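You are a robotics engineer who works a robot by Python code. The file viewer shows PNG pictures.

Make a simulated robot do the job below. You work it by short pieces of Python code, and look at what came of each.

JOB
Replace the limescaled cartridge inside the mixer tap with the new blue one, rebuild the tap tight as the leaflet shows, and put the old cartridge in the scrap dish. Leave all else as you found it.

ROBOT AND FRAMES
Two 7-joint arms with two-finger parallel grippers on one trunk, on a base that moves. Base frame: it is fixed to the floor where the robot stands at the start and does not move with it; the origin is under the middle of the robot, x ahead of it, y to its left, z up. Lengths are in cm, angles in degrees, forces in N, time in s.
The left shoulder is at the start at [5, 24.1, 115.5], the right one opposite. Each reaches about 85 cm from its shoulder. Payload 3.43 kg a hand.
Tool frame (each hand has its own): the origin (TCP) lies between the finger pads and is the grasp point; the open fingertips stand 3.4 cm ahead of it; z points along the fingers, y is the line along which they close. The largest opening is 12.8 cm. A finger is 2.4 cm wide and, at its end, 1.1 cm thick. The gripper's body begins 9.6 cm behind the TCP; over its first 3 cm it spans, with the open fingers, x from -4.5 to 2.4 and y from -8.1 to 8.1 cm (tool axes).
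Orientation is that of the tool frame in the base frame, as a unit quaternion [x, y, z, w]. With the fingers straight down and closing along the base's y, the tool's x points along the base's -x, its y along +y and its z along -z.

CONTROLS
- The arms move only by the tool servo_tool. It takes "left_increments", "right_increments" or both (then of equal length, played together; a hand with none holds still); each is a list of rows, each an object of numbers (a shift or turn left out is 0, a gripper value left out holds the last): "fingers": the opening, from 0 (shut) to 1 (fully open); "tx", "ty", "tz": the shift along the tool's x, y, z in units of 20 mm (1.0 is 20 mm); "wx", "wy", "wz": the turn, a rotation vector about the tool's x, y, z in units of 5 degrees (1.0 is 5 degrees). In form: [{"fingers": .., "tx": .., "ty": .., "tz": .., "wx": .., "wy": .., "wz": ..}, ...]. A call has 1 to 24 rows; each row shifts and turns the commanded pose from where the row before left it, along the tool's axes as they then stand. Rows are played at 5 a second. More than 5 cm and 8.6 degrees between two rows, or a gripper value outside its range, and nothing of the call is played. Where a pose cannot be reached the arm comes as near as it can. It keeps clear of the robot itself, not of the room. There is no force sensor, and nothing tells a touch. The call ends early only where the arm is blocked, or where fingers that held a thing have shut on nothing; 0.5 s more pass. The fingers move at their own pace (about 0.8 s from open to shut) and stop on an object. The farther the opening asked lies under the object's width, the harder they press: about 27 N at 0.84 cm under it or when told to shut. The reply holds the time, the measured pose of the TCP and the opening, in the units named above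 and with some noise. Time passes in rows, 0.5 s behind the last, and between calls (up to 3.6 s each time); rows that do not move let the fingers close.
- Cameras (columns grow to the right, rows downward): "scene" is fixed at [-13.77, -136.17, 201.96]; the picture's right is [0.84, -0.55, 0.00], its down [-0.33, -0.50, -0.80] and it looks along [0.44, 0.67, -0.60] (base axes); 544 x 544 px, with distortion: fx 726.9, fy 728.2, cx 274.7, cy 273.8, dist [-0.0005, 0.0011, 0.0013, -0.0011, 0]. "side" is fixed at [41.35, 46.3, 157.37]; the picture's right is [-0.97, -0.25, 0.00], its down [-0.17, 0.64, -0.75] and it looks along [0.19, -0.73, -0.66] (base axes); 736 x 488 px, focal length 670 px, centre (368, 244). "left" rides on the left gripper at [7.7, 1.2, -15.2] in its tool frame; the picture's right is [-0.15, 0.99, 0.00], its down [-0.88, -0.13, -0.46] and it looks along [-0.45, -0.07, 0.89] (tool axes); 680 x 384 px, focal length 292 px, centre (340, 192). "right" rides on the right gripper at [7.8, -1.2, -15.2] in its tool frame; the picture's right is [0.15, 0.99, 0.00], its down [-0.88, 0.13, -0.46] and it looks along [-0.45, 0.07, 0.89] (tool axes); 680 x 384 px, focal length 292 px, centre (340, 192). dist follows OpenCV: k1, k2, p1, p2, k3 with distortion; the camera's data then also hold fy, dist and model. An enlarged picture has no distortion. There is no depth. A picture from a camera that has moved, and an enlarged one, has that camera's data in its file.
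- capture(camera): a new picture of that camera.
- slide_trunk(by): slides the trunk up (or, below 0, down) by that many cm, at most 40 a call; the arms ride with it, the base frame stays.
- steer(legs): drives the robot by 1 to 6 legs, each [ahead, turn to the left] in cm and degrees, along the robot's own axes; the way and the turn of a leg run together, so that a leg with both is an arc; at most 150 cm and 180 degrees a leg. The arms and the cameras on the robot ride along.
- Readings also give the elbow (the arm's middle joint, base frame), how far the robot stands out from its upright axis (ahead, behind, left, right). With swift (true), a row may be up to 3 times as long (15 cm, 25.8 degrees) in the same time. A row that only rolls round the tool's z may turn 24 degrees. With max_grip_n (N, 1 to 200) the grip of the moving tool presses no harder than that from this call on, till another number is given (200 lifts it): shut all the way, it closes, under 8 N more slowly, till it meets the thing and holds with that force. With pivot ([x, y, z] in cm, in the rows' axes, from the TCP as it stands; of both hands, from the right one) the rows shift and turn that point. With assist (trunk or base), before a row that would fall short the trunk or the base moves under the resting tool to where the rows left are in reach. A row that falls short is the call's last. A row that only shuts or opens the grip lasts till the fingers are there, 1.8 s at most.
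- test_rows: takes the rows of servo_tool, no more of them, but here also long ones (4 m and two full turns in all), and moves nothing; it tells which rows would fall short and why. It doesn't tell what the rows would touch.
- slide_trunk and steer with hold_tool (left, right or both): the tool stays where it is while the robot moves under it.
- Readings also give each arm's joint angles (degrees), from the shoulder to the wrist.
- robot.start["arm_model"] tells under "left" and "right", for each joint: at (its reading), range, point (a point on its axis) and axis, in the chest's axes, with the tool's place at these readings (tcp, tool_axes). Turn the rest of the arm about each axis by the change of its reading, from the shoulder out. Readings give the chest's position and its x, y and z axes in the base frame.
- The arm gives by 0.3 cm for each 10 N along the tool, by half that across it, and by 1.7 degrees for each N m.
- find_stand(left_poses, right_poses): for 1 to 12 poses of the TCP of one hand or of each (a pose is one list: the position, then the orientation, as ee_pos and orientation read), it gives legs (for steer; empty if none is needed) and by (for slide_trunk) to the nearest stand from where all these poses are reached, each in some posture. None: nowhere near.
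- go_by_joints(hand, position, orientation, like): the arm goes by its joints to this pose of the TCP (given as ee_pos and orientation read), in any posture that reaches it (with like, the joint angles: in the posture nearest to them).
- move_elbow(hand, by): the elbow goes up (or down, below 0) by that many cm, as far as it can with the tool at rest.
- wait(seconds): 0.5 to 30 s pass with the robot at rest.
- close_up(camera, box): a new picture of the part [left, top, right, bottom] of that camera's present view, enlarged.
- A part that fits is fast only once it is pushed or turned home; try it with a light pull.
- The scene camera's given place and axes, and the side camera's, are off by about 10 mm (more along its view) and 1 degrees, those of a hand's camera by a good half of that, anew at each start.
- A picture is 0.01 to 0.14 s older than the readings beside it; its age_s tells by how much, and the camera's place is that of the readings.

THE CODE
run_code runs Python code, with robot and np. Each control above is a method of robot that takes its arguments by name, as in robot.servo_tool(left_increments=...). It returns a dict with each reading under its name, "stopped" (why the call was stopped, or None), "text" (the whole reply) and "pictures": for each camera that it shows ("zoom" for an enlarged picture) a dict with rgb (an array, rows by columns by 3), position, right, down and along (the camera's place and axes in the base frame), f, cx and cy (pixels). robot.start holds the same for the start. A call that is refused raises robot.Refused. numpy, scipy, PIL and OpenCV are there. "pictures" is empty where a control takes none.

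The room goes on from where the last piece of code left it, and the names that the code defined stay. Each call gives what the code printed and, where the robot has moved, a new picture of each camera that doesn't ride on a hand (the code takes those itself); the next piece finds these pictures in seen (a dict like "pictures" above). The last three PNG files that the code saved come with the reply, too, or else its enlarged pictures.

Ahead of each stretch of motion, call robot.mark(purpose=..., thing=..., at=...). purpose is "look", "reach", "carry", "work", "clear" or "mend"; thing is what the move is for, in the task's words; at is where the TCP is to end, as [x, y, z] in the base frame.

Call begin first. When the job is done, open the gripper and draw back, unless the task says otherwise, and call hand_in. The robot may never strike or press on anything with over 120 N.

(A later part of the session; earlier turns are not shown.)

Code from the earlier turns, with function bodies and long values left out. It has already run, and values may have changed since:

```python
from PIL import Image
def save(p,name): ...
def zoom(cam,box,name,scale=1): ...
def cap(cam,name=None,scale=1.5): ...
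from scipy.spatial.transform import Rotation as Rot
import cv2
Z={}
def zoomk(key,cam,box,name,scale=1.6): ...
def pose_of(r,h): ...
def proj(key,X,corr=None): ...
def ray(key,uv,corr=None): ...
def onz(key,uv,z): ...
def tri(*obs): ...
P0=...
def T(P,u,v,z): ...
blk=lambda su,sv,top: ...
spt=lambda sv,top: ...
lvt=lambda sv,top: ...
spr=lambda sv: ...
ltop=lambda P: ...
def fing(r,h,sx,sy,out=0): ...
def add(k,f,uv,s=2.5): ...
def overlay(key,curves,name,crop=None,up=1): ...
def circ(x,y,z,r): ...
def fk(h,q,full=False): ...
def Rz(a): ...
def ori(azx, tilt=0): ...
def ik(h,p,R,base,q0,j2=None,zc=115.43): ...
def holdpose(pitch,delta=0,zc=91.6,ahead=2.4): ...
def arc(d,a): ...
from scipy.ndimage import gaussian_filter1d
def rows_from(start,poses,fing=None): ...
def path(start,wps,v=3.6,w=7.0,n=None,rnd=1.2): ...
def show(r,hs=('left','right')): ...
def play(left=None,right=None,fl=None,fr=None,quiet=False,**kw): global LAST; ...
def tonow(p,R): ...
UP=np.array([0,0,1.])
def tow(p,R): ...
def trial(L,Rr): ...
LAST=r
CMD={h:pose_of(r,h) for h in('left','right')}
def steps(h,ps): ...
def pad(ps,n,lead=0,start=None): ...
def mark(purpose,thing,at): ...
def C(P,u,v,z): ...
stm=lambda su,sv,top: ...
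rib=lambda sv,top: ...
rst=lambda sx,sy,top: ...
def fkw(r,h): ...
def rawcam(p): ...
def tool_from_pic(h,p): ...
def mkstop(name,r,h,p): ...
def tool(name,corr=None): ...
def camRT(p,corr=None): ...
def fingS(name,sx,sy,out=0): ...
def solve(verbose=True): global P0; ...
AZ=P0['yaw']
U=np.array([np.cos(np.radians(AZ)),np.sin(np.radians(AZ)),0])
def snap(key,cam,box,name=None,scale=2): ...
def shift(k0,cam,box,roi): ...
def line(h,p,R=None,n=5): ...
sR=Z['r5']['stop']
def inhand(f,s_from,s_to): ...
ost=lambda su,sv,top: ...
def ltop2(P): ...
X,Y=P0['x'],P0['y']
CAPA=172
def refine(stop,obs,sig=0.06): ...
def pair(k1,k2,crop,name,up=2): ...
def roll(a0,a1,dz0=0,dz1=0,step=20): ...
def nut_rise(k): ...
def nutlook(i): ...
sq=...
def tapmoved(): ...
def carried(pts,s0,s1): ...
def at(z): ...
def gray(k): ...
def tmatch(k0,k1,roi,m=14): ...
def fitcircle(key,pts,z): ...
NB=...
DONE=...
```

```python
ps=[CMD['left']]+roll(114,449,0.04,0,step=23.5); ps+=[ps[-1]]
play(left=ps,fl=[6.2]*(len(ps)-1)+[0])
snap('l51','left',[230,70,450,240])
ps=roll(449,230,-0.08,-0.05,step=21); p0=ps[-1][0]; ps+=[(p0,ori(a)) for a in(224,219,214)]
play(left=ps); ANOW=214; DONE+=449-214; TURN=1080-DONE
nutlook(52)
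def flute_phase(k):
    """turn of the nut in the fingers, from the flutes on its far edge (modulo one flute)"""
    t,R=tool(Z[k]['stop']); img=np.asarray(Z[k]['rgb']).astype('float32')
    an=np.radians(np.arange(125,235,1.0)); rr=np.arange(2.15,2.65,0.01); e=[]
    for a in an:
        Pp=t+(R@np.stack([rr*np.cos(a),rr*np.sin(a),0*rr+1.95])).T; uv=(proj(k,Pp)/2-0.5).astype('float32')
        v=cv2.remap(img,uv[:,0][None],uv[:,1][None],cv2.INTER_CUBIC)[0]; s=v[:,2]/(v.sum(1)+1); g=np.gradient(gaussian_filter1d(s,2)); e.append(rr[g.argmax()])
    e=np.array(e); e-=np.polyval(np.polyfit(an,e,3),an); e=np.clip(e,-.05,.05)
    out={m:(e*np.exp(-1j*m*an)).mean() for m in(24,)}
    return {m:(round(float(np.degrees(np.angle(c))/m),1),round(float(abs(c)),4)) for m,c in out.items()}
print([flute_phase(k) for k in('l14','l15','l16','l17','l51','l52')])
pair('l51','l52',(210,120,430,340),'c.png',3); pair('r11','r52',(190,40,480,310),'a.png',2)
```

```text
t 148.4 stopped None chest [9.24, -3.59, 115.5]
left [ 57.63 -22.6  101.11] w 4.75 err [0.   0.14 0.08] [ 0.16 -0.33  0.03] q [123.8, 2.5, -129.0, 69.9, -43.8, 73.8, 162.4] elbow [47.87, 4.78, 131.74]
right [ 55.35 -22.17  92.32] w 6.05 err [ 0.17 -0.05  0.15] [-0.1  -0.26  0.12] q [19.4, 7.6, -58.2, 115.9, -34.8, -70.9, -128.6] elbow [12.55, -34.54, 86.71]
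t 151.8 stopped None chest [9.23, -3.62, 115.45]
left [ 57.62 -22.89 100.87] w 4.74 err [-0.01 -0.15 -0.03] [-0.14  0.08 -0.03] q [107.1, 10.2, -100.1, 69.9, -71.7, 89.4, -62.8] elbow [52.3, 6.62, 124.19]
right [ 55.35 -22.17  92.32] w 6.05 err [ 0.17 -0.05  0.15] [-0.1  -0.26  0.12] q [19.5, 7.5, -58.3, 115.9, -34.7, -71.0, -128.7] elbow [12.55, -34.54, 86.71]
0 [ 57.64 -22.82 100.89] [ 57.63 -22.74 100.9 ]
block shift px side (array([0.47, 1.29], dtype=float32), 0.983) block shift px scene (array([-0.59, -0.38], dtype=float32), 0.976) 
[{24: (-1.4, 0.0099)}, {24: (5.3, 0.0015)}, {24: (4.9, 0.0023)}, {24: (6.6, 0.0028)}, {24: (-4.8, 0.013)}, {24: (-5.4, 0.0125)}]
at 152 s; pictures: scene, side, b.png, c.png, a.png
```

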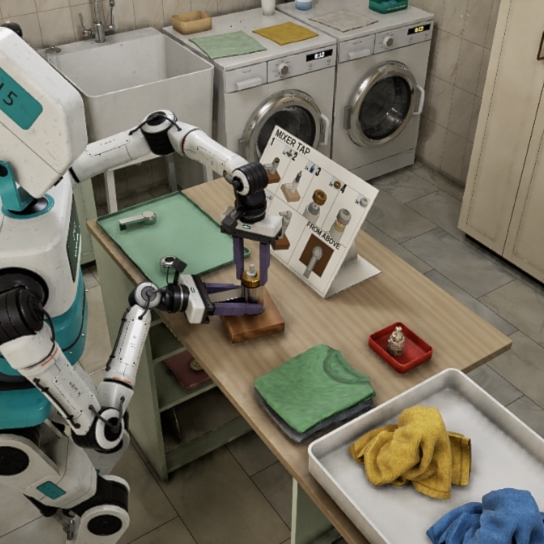

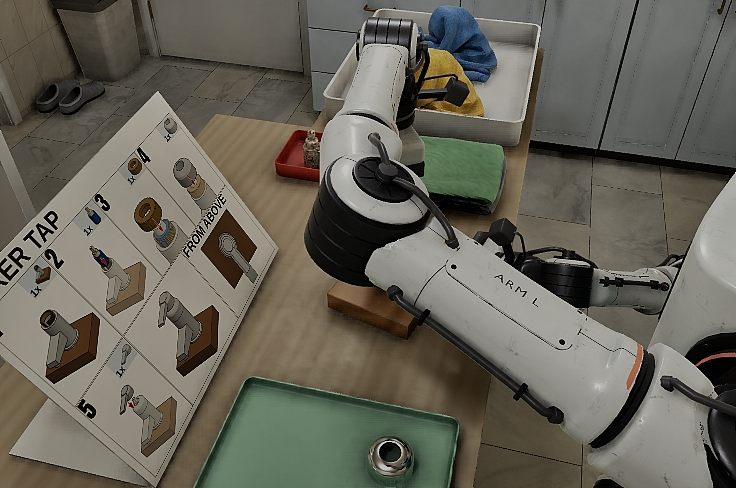

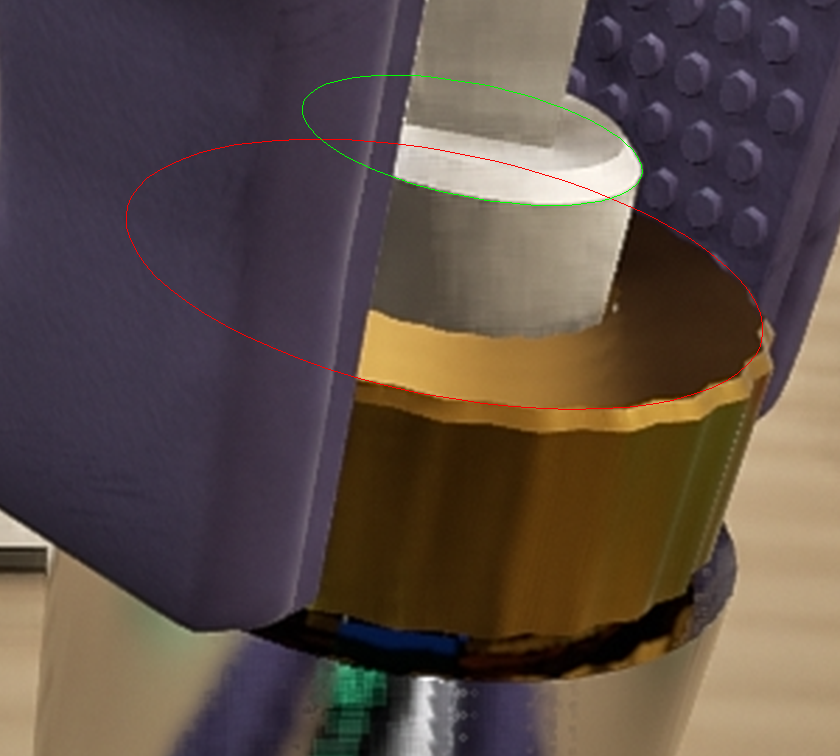

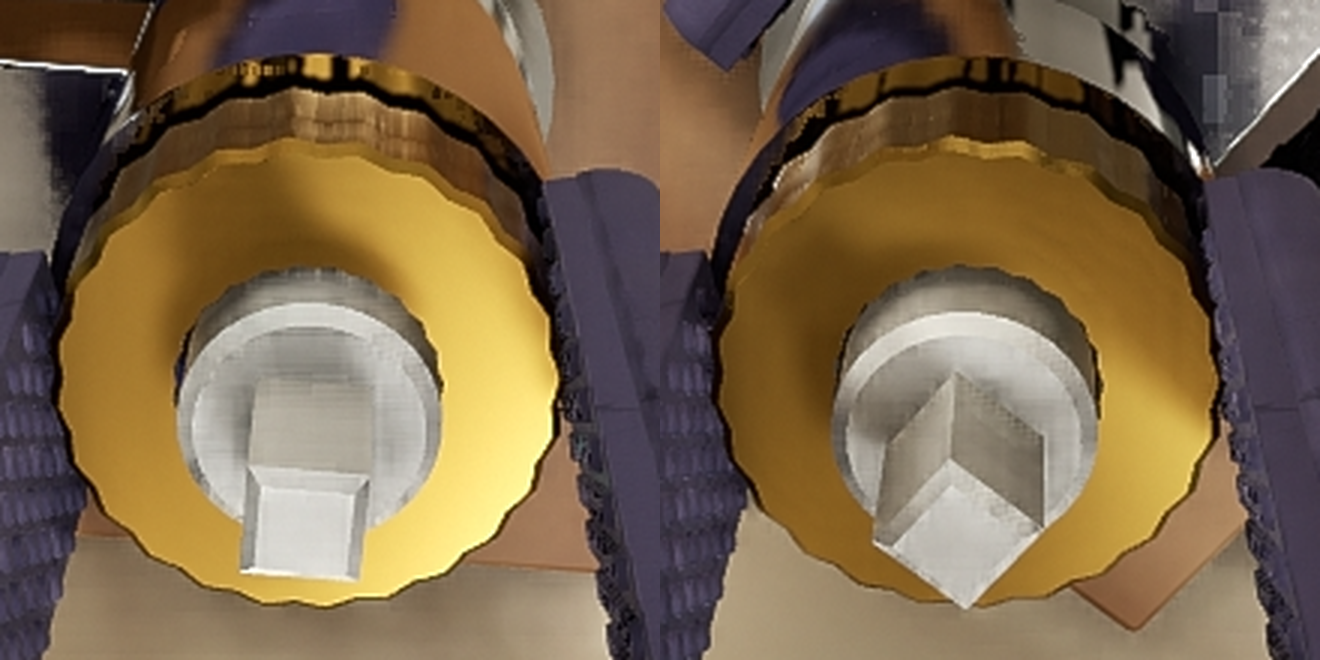

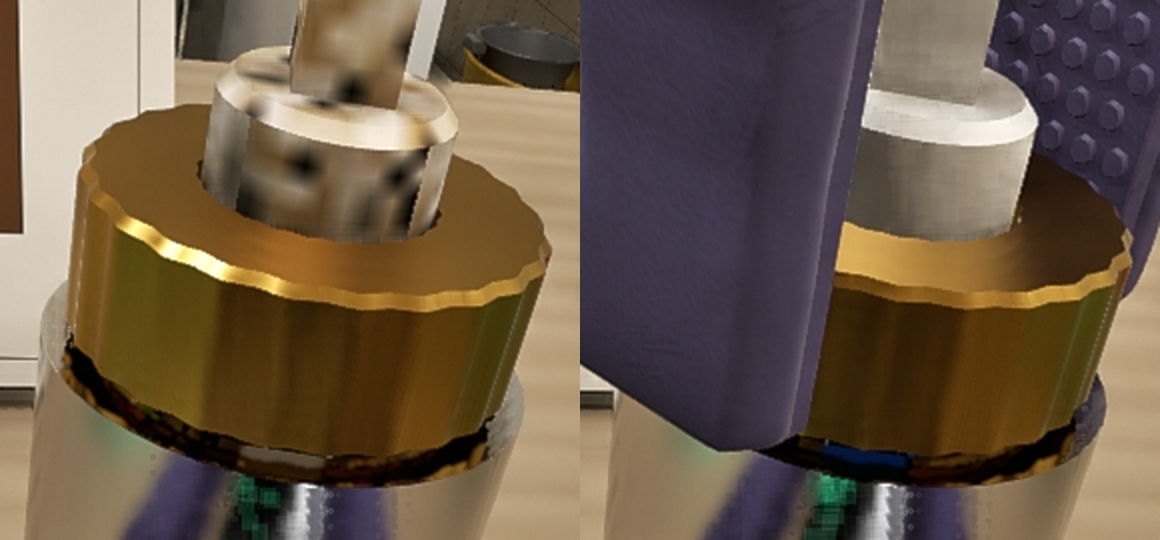

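```python
def yawerr(h): return np.degrees(Rot.from_matrix(pose_of(LAST,h)[1]@CMD[h][1].T).as_rotvec())[2]
p0=CMD['left'][0]
for i in range(53,61):
    play(left=[(p0,ori(ANOW-5.5)),(p0,ori(ANOW-11))],quiet=True); ANOW-=11; DONE+=11
    snap('l%d'%i,'left',[230,70,450,240]); snap('r%d'%i,'right',[280,10,450,170])
    bg=tmatch('r52','r%d'%i,(40,10,160,215),30); fp=flute_phase('l%d'%i)
    print(ANOW,'yaw err',round(yawerr('left'),2),round(yawerr('right'),2),'w',LAST['left_width'],LAST['right_width'],'bg',bg,fp)
    if LAST['stopped'] or abs(yawerr('left'))>0.8 or abs(bg[0])>4 or abs(fp[24][0]+5.1)>2.2: break
tapmoved(); pair('l52','l%d'%i,(210,120,430,340),'c.png',3); pair('r11','r%d'%i,(190,40,480,310),'a.png',2)
```

```text
203 yaw err 0.77 0.12 w 4.74 6.05 bg (0.0, 0.0, 1.0) {24: (-5.5, 0.0145)}
192 yaw err 0.97 0.12 w 4.83 6.05 bg (0.0, 0.0, 0.999) {24: (-0.2, 0.01)}
block shift px side (array([-0.2 ,  1.54], dtype=float32), 0.954) block shift px scene (array([-0.68, -0.32], dtype=float32), 0.984)
at 153 s; pictures: scene, side, c.png, a.png
```

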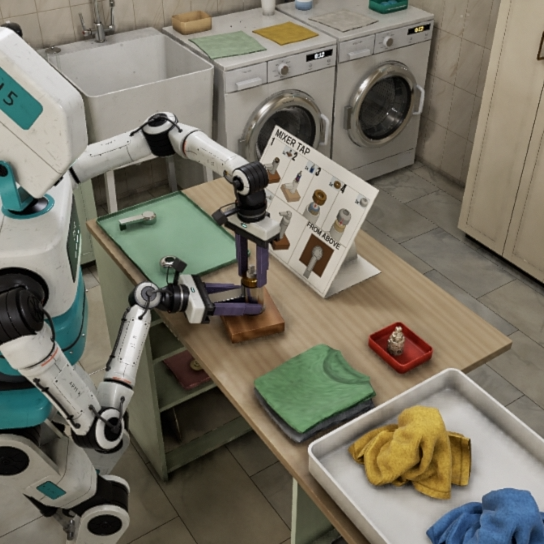

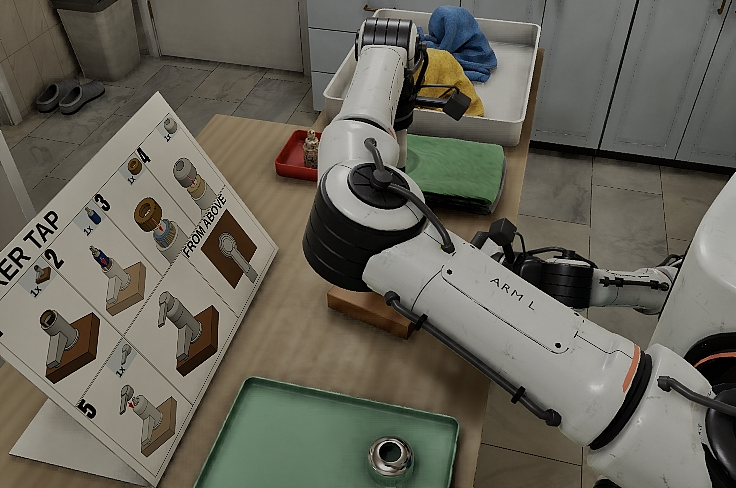

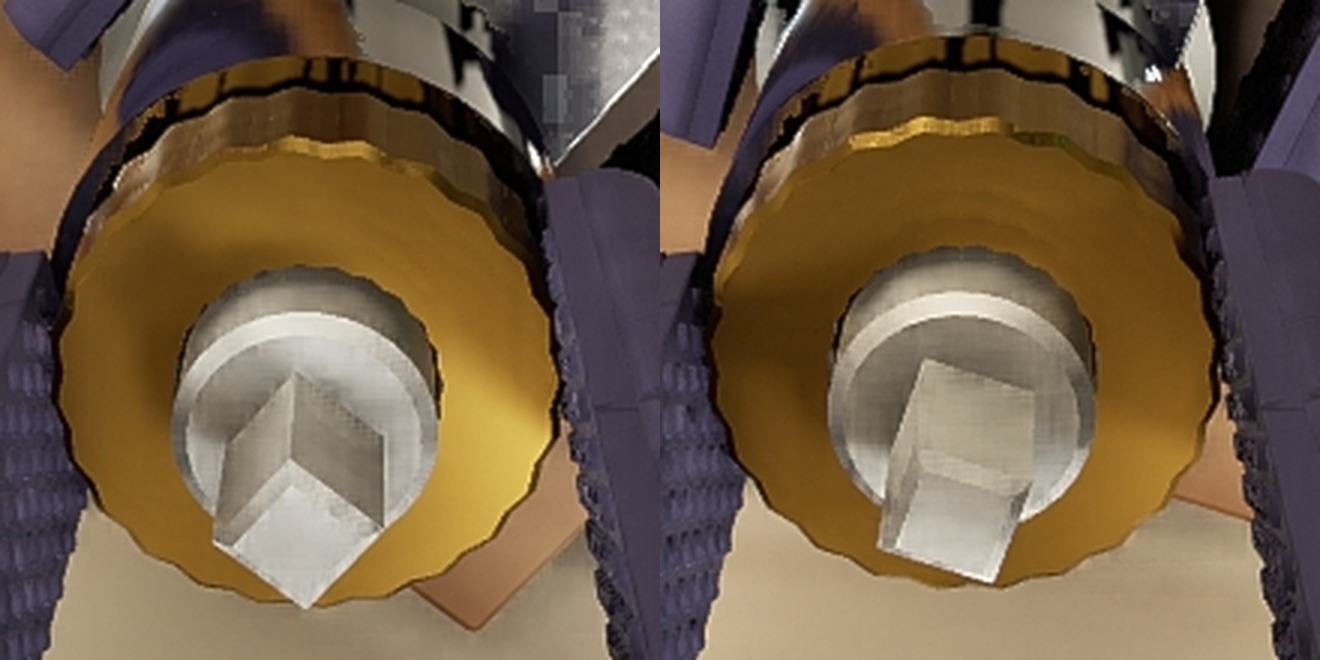

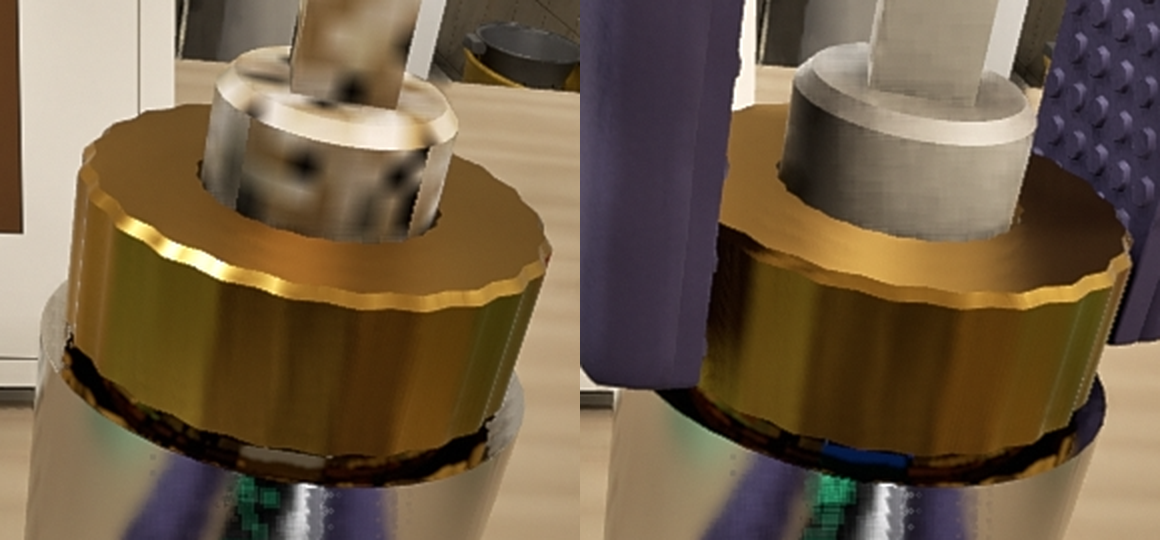

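```python
def stack(keys,crop,name,up=4):
    ims=[Image.fromarray(np.asarray(Z[k]['rgb']).astype('uint8')).crop(crop) for k in keys]
    w,h=ims[0].size; o=Image.new('RGB',(w*up,h*up*len(ims)))
    for i,im in enumerate(ims): o.paste(im.resize((w*up,h*up),Image.LANCZOS),(0,i*h*up))
    o.save(name)
stack(['r11','r52','r53','r54'],(290,150,480,205),'a.png',5)
```

```text
at 153 s; pictures: a.png
```

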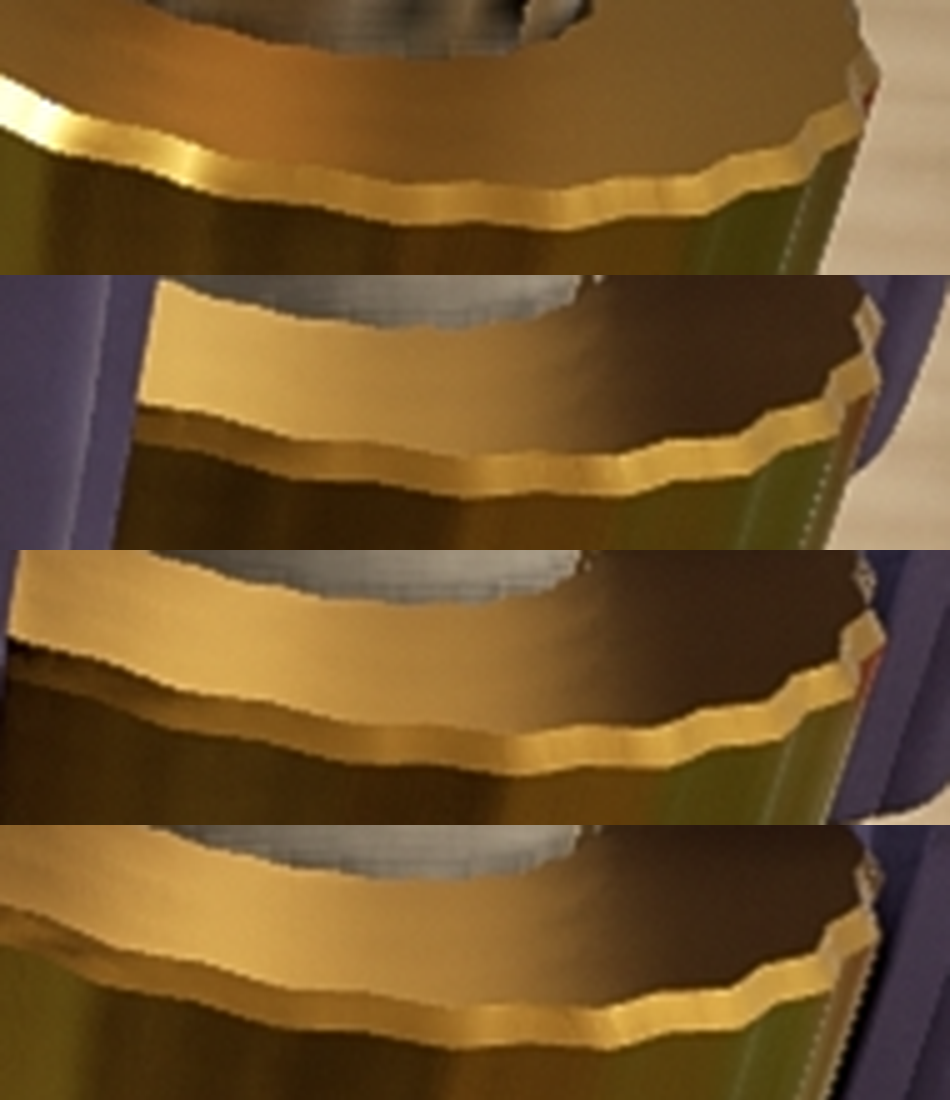

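```python
play(left=[(p0,ori(ANOW-3)),(p0,ori(ANOW-6.5)),(p0,ori(ANOW-10))]); ANOW-=10
snap('l55','left',[230,70,450,240]); snap('r55','right',[280,10,450,170])
print('bg',tmatch('r52','r55',(40,10,160,215),30)); tapmoved()
stack(['r11','r54','r55'],(290,150,480,205),'a.png',5); pair('l54','l55',(210,120,430,340),'c.png',3)
```

```text
t 154.1 stopped None chest [9.26, -3.61, 115.45]
left [ 57.65 -22.73 100.92] w 4.85 err [0.02 0.01 0.02] [ 0.   -0.11  0.64] q [105.5, 10.4, -97.3, 69.7, -74.3, 91.1, -93.8] elbow [52.49, 6.74, 123.52]
right [ 55.35 -22.17  92.32] w 6.05 err [ 0.17 -0.05  0.15] [-0.1  -0.26  0.12] q [19.4, 7.6, -58.3, 116.0, -34.8, -71.0, -128.7] elbow [12.55, -34.54, 86.71]
bg (0.0, 0.0, 0.999)
block shift px side (array([-0.49,  1.58], dtype=float32), 0.935) block shift px scene (array([-0.66, -0.34], dtype=float32), 0.986)
at 154 s; pictures: scene, side, a.png, c.png
```

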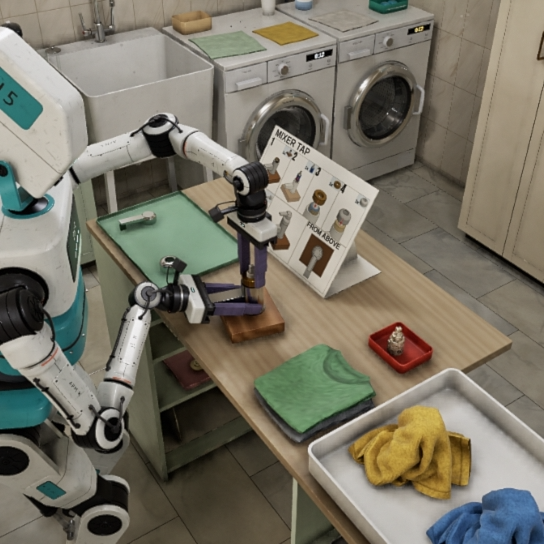

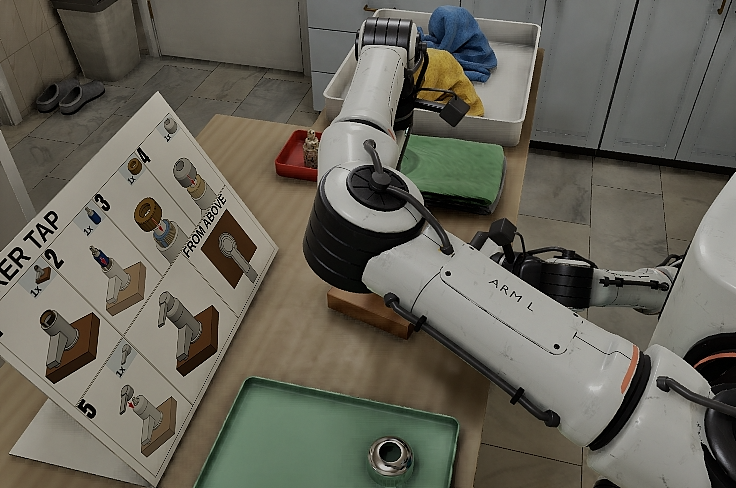

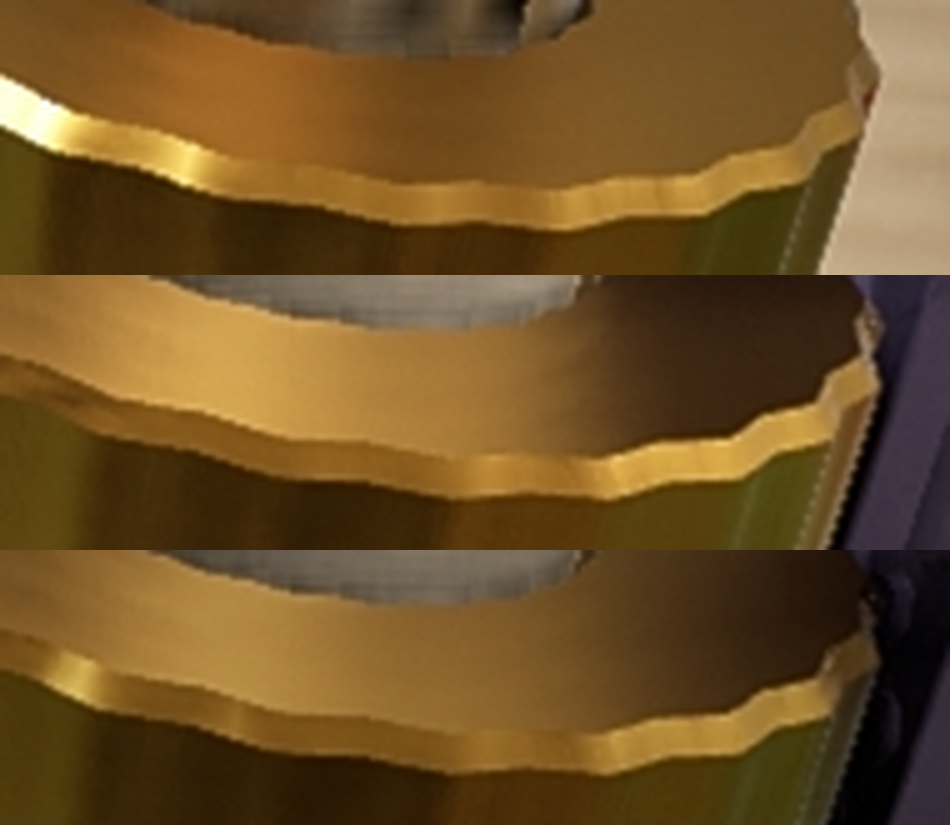

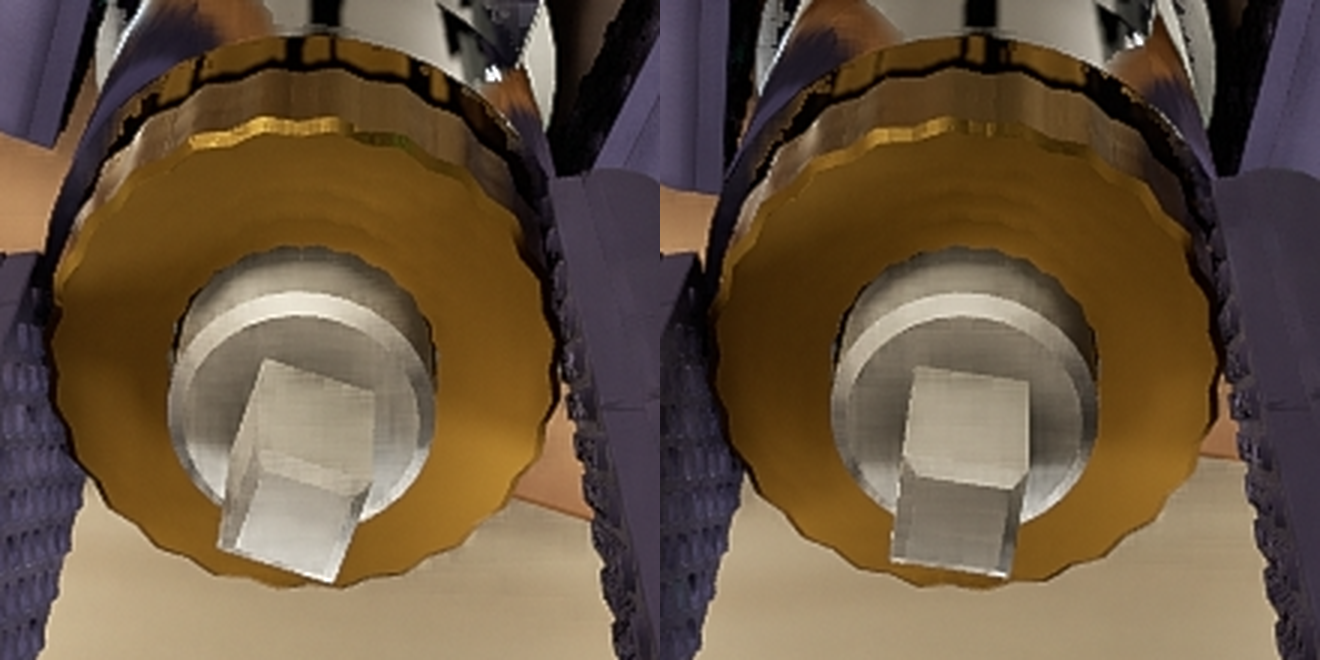

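```python
mark('clear','brass nut',(X,Y,106))
play(left=[CMD['left']],fl=7.4,quiet=True)
CAPQ=np.array([49.97,5.43,90.15])
mark('reach','dome cap',CAPQ)
p0=CMD['left'][0]
pl_=path(CMD['left'],[(p0+UP*6.5,ori(180)),((54,-8,104.5),ori(175)),(CAPQ+UP*7.5,ori(CAPA)),(CAPQ+UP*3.0,ori(CAPA))],rnd=1.5,n=16)
print(steps('left',pl_))
play(left=pl_)
snap('l56','left',[230,70,450,240]); print(tool(Z['l56']['stop'])[0])
overlay('l56',[circ(*CAPQ[:2],89.35,1.3),circ(*CAPQ[:2],86.55,2.7)],'a.png',[350,100,950,650],1.5)
snap('r56','right',[280,10,450,170]); snap('c56','scene',[205,245,295,335]); snap('s56','side',[340,195,430,277])
pair('r11','r56',(190,0,480,310),'b.png',2); pair('s11','s56',(240,30,510,330),'c.png',3)
```

```text
(np.float64(3.1741140898211), np.float64(1.0271137978449127))
t 158.4 stopped None chest [9.25, -3.61, 115.47]
left [50.1   5.39 93.09] w 7.36 err [ 0.13 -0.04 -0.06] [ 0.1  -0.24  0.2 ] q [104.5, 66.4, -103.4, 132.5, -86.0, 86.2, -97.4] elbow [48.4, 35.15, 118.57]
right [ 55.35 -22.17  92.32] w 6.05 err [ 0.17 -0.05  0.15] [-0.08 -0.27  0.28] q [19.4, 7.6, -58.2, 116.0, -34.6, -70.9, -128.7] elbow [12.55, -34.54, 86.71]
[50.07  5.39 93.06]
at 158 s; pictures: scene, side, a.png, b.png, c.png
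```

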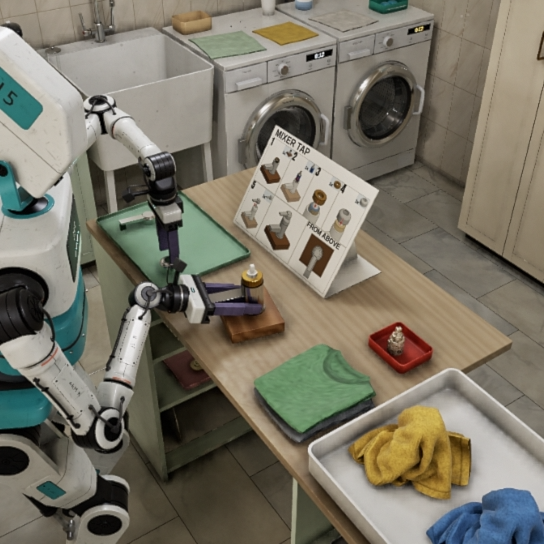

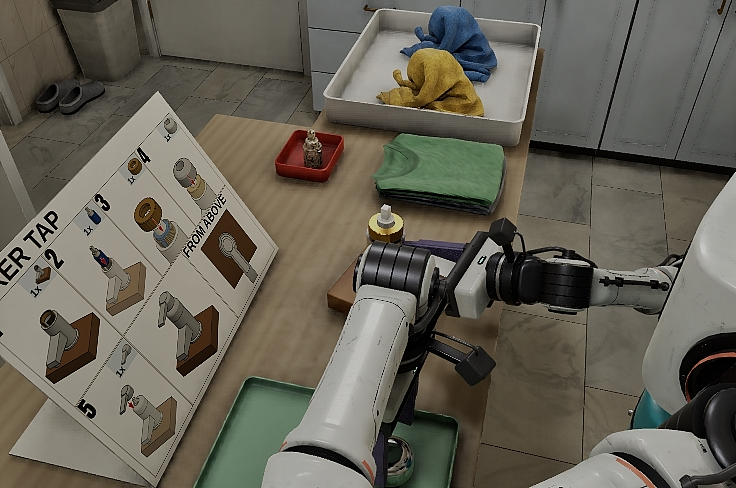

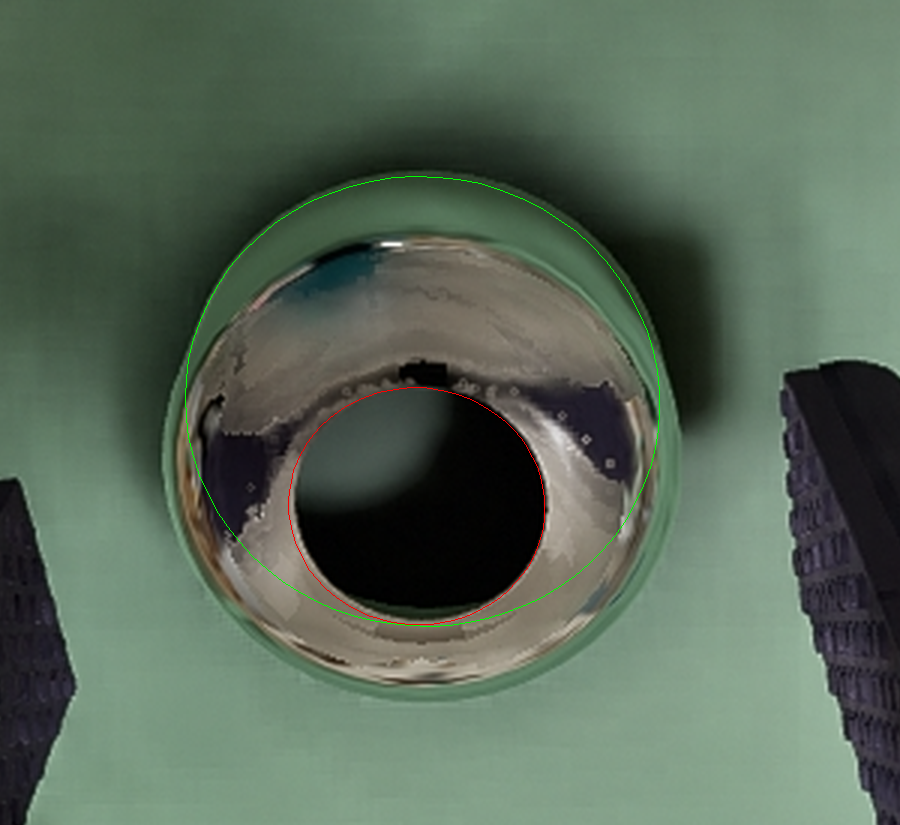

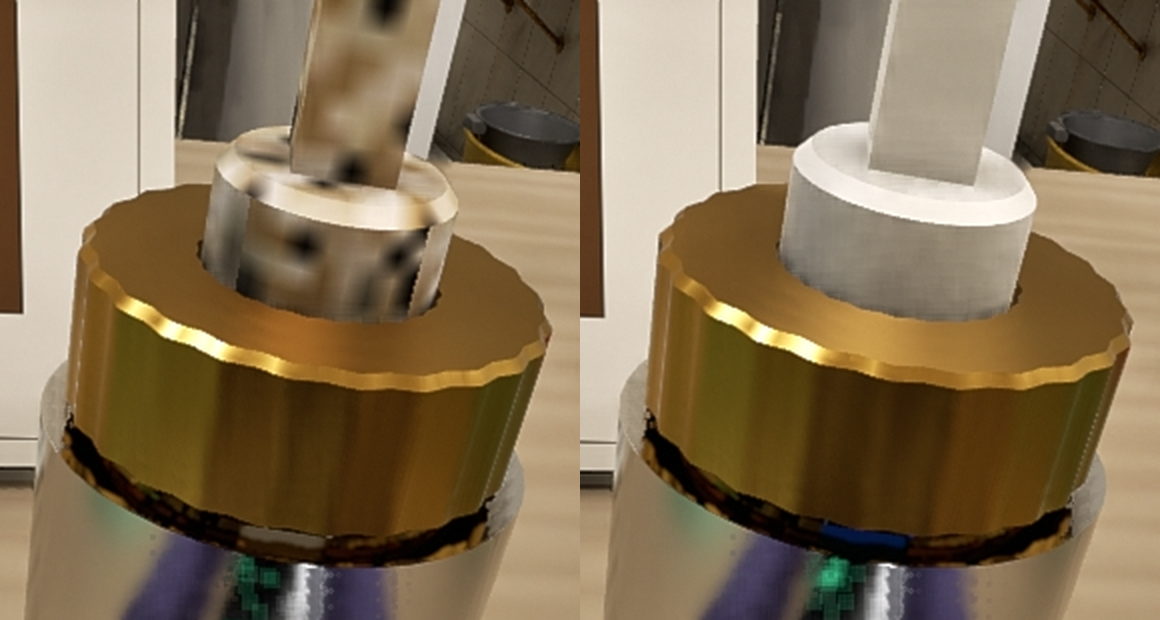

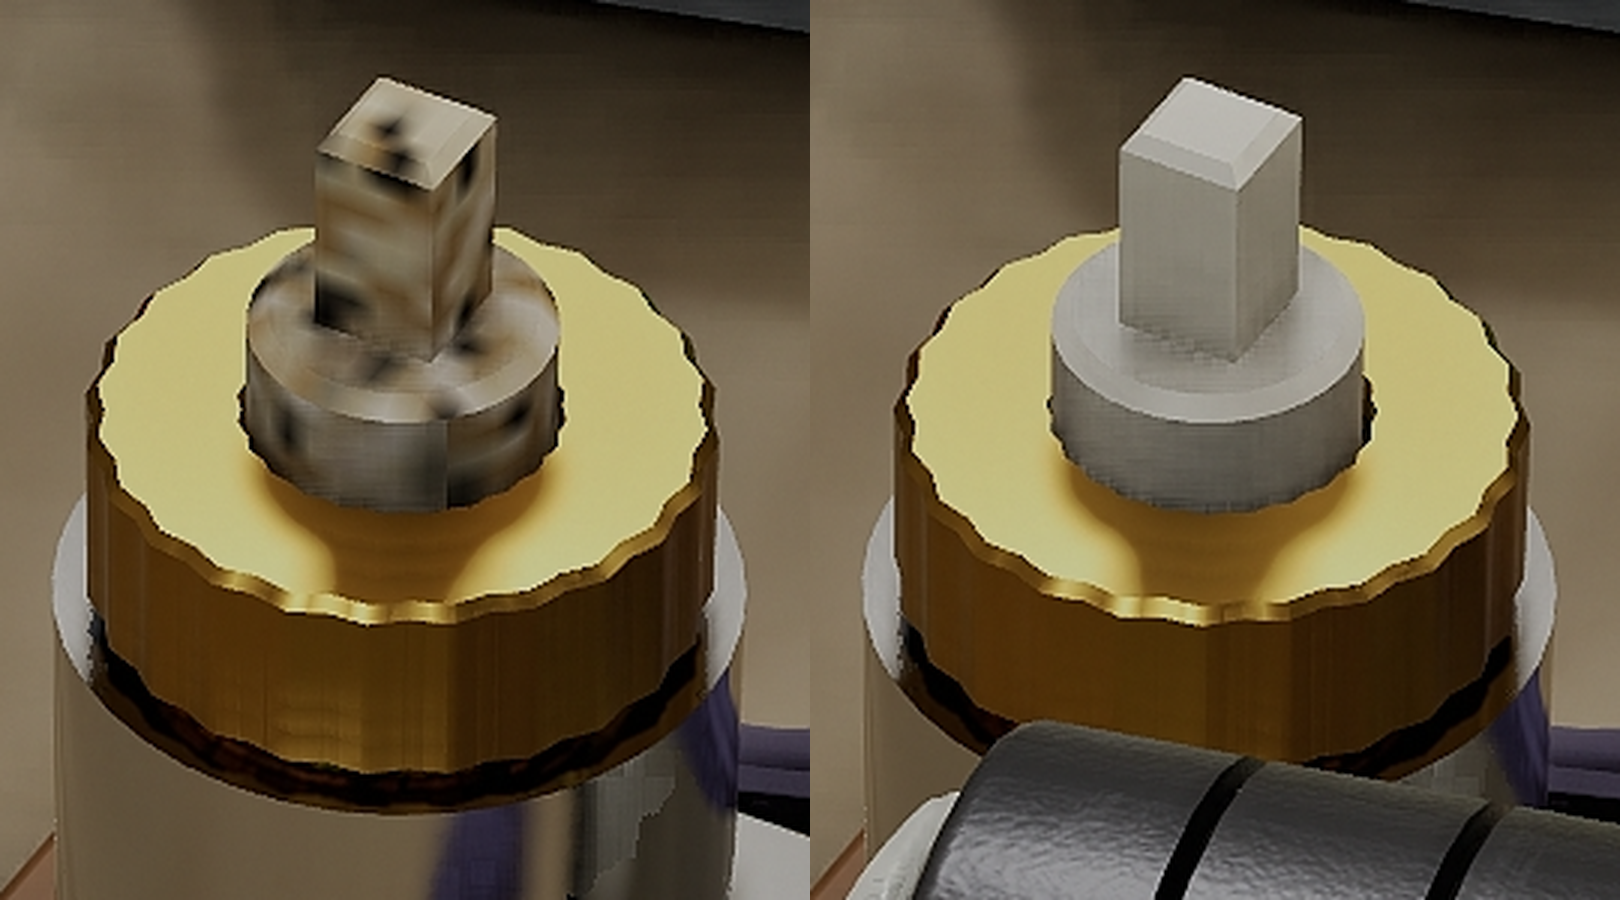

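```python
pn=CMD['left'][0]+[-0.09,0.04,0]; pn[2]=90.15
ps=path(CMD['left'],[(pn,ori(CAPA))],n=5); ps+=[ps[-1]]
play(left=ps,fl=[7.0]*5+[0])
snap('l57','left',[230,70,450,240]); t57,R57=tool(Z['l57']['stop']); print(t57)
if 5.1<LAST['left_width']<5.5:
    mark('carry','dome cap',(X,Y,100.8))
    pl_=path(CMD['left'],[(pn+UP*6,ori(CAPA)),((54,-8,105.3),ori(169)),((X,Y,108.6),ori(AZ)),((X,Y,103.3),ori(AZ))],rnd=1.4,n=18)
    print([p for p,_ in pl_[-7:]])
    play(left=pl_)
    snap('l58','left',[230,70,450,240]); snap('r58','right',[280,10,450,170]); Z['r58']['stop']=sR; snap('c58','scene',[205,245,295,335]); t58,_=tool(Z['l58']['stop']); print(t58)
    zb=t58[2]-(t57[2]-86.5)
    cs=[circ(X,Y,zb,2.72),circ(X,Y,zb+2.85,1.28),circ(X,Y,97.15,2.7),[ost(a,b,1)(P0) for a,b in sq]]
    overlay('l58',cs,'a.png',[350,150,950,700],1.5); overlay('r58',cs,'b.png',[380,0,1000,620],1.4); overlay('c58',cs,'c.png',[400,150,750,550],2.2)
```

```text
t 160.8 stopped None chest [9.26, -3.61, 115.47]
left [49.9   5.44 90.18] w 5.31 err [ 0.02 -0.03  0.03] [ 0.1  -0.24  0.2 ] q [100.5, 66.3, -105.4, 133.0, -91.1, 83.0, -96.5] elbow [48.4, 35.3, 117.49]
right [ 55.35 -22.17  92.31] w 6.05 err [ 0.17 -0.05  0.14] [-0.08 -0.27  0.28] q [19.4, 7.6, -58.2, 116.0, -34.7, -70.9, -128.7] elbow [12.55, -34.54, 86.71]
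[49.86  5.43 90.17]
[array([ 55.86, -15.59, 106.99]), array([ 56.53, -18.3 , 107.6 ]), array([ 57.18, -20.98, 108.15]), array([ 57.58, -22.62, 107.38]), array([ 57.63, -22.79, 105.27]), array([ 57.63, -22.79, 103.84]), array([ 57.63, -22.79, 103.3 ])]
t 164.9 stopped None chest [9.26, -3.61, 115.52]
left [ 57.76 -22.81 103.04] w 5.31 err [ 0.13 -0.02 -0.26] [ 0.23 -0.03  0.06] q [107.1, 9.6, -96.4, 67.7, -73.1, 93.5, -111.5] elbow [52.09, 6.67, 124.44]
right [ 55.36 -22.17  92.31] w 6.05 err [ 0.18 -0.05  0.14] [-0.1  -0.26  0.12] q [19.4, 7.6, -58.3, 115.9, -34.8, -70.8, -128.6] elbow [12.55, -34.54, 86.71]
[ 57.79 -22.85 103.07]
at 165 s; pictures: scene, side, a.png, b.png, c.png
```

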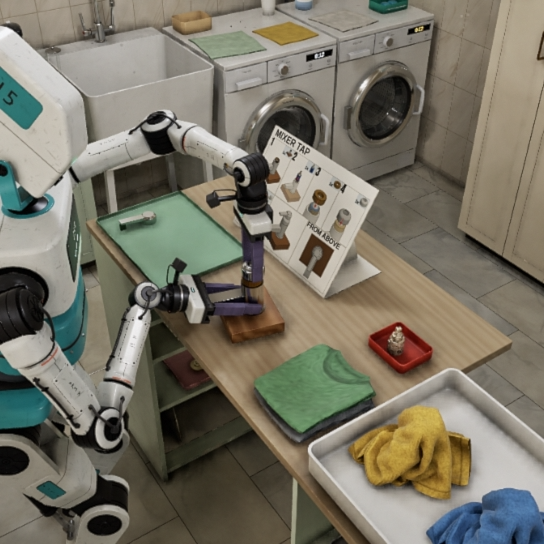

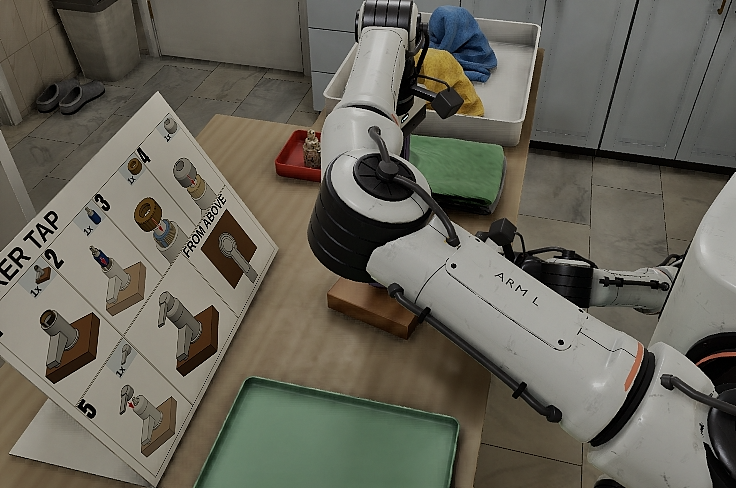

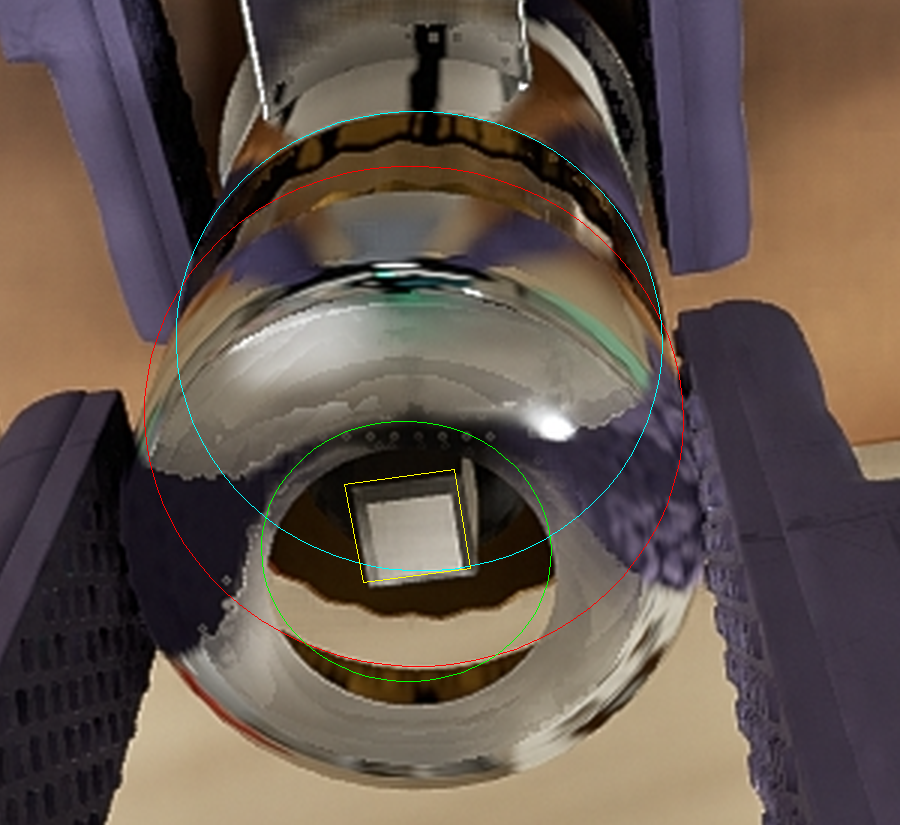

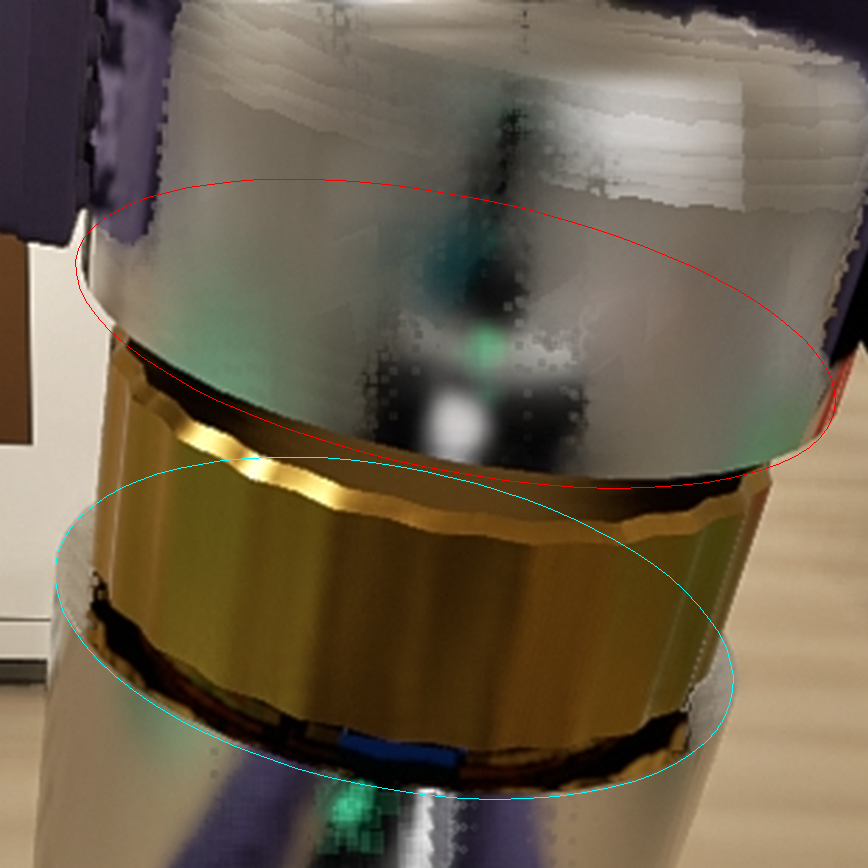

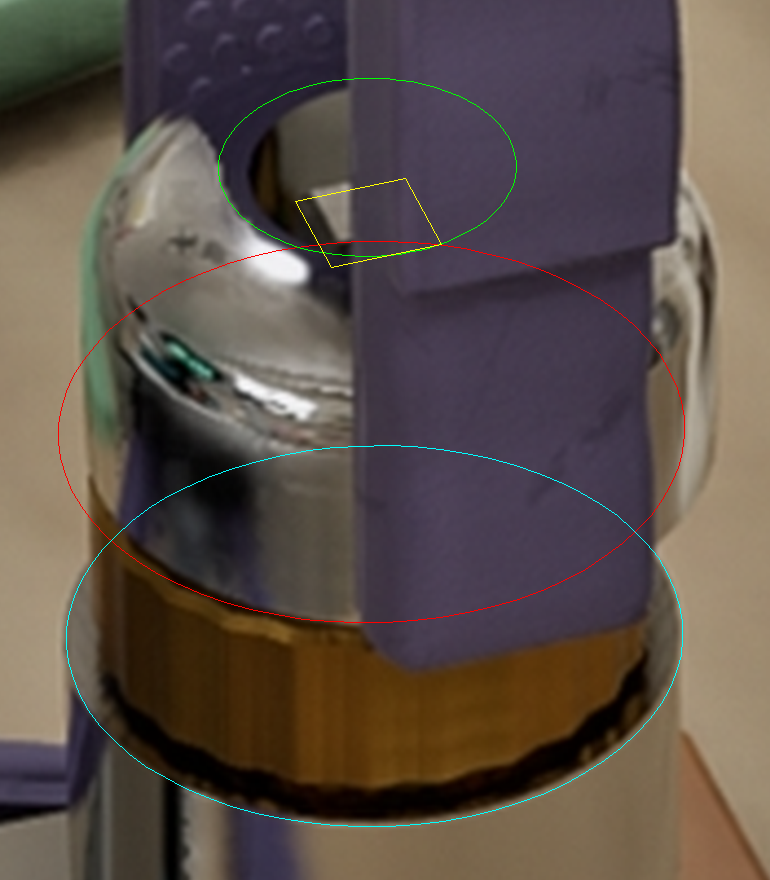

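```python
pI=CMD['left'][0]+0.25*U; RI=CMD['left'][1]
play(left=[at(103.2),at(103.02)])
snap('l59','left',[230,70,450,240]); snap('r59','right',[280,10,450,170]); Z['r59']['stop']=sR; snap('c59','scene',[205,245,295,335]); t59,_=tool(Z['l59']['stop']); print(t59)
zb=t59[2]-(t57[2]-86.5)
cs=[circ(X,Y,zb,2.72),circ(X,Y,zb+2.85,1.28),circ(X,Y,97.15,2.7),[ost(a,b,1)(P0) for a,b in sq]]
overlay('l59',cs,'a.png',[350,150,950,700],1.3); overlay('r59',cs,'b.png',[380,0,1000,620],1.2); overlay('c59',cs,'c.png',[400,150,750,550],2)
```

```text
t 165.7 stopped None chest [9.26, -3.61, 115.52]
left [ 57.58 -22.73 102.94] w 5.31 err [ 0.2  -0.   -0.08] [ 0.23 -0.03  0.06] q [107.1, 9.9, -96.4, 68.5, -73.2, 93.3, -111.0] elbow [52.23, 6.89, 124.41]
right [ 55.36 -22.17  92.31] w 6.05 err [ 0.18 -0.05  0.14] [-0.1  -0.26  0.12] q [19.4, 7.6, -58.3, 115.9, -34.8, -70.9, -128.6] elbow [12.55, -34.54, 86.71]
[ 57.59 -22.75 102.94]
at 166 s; pictures: scene, side, a.png, b.png, c.png
```

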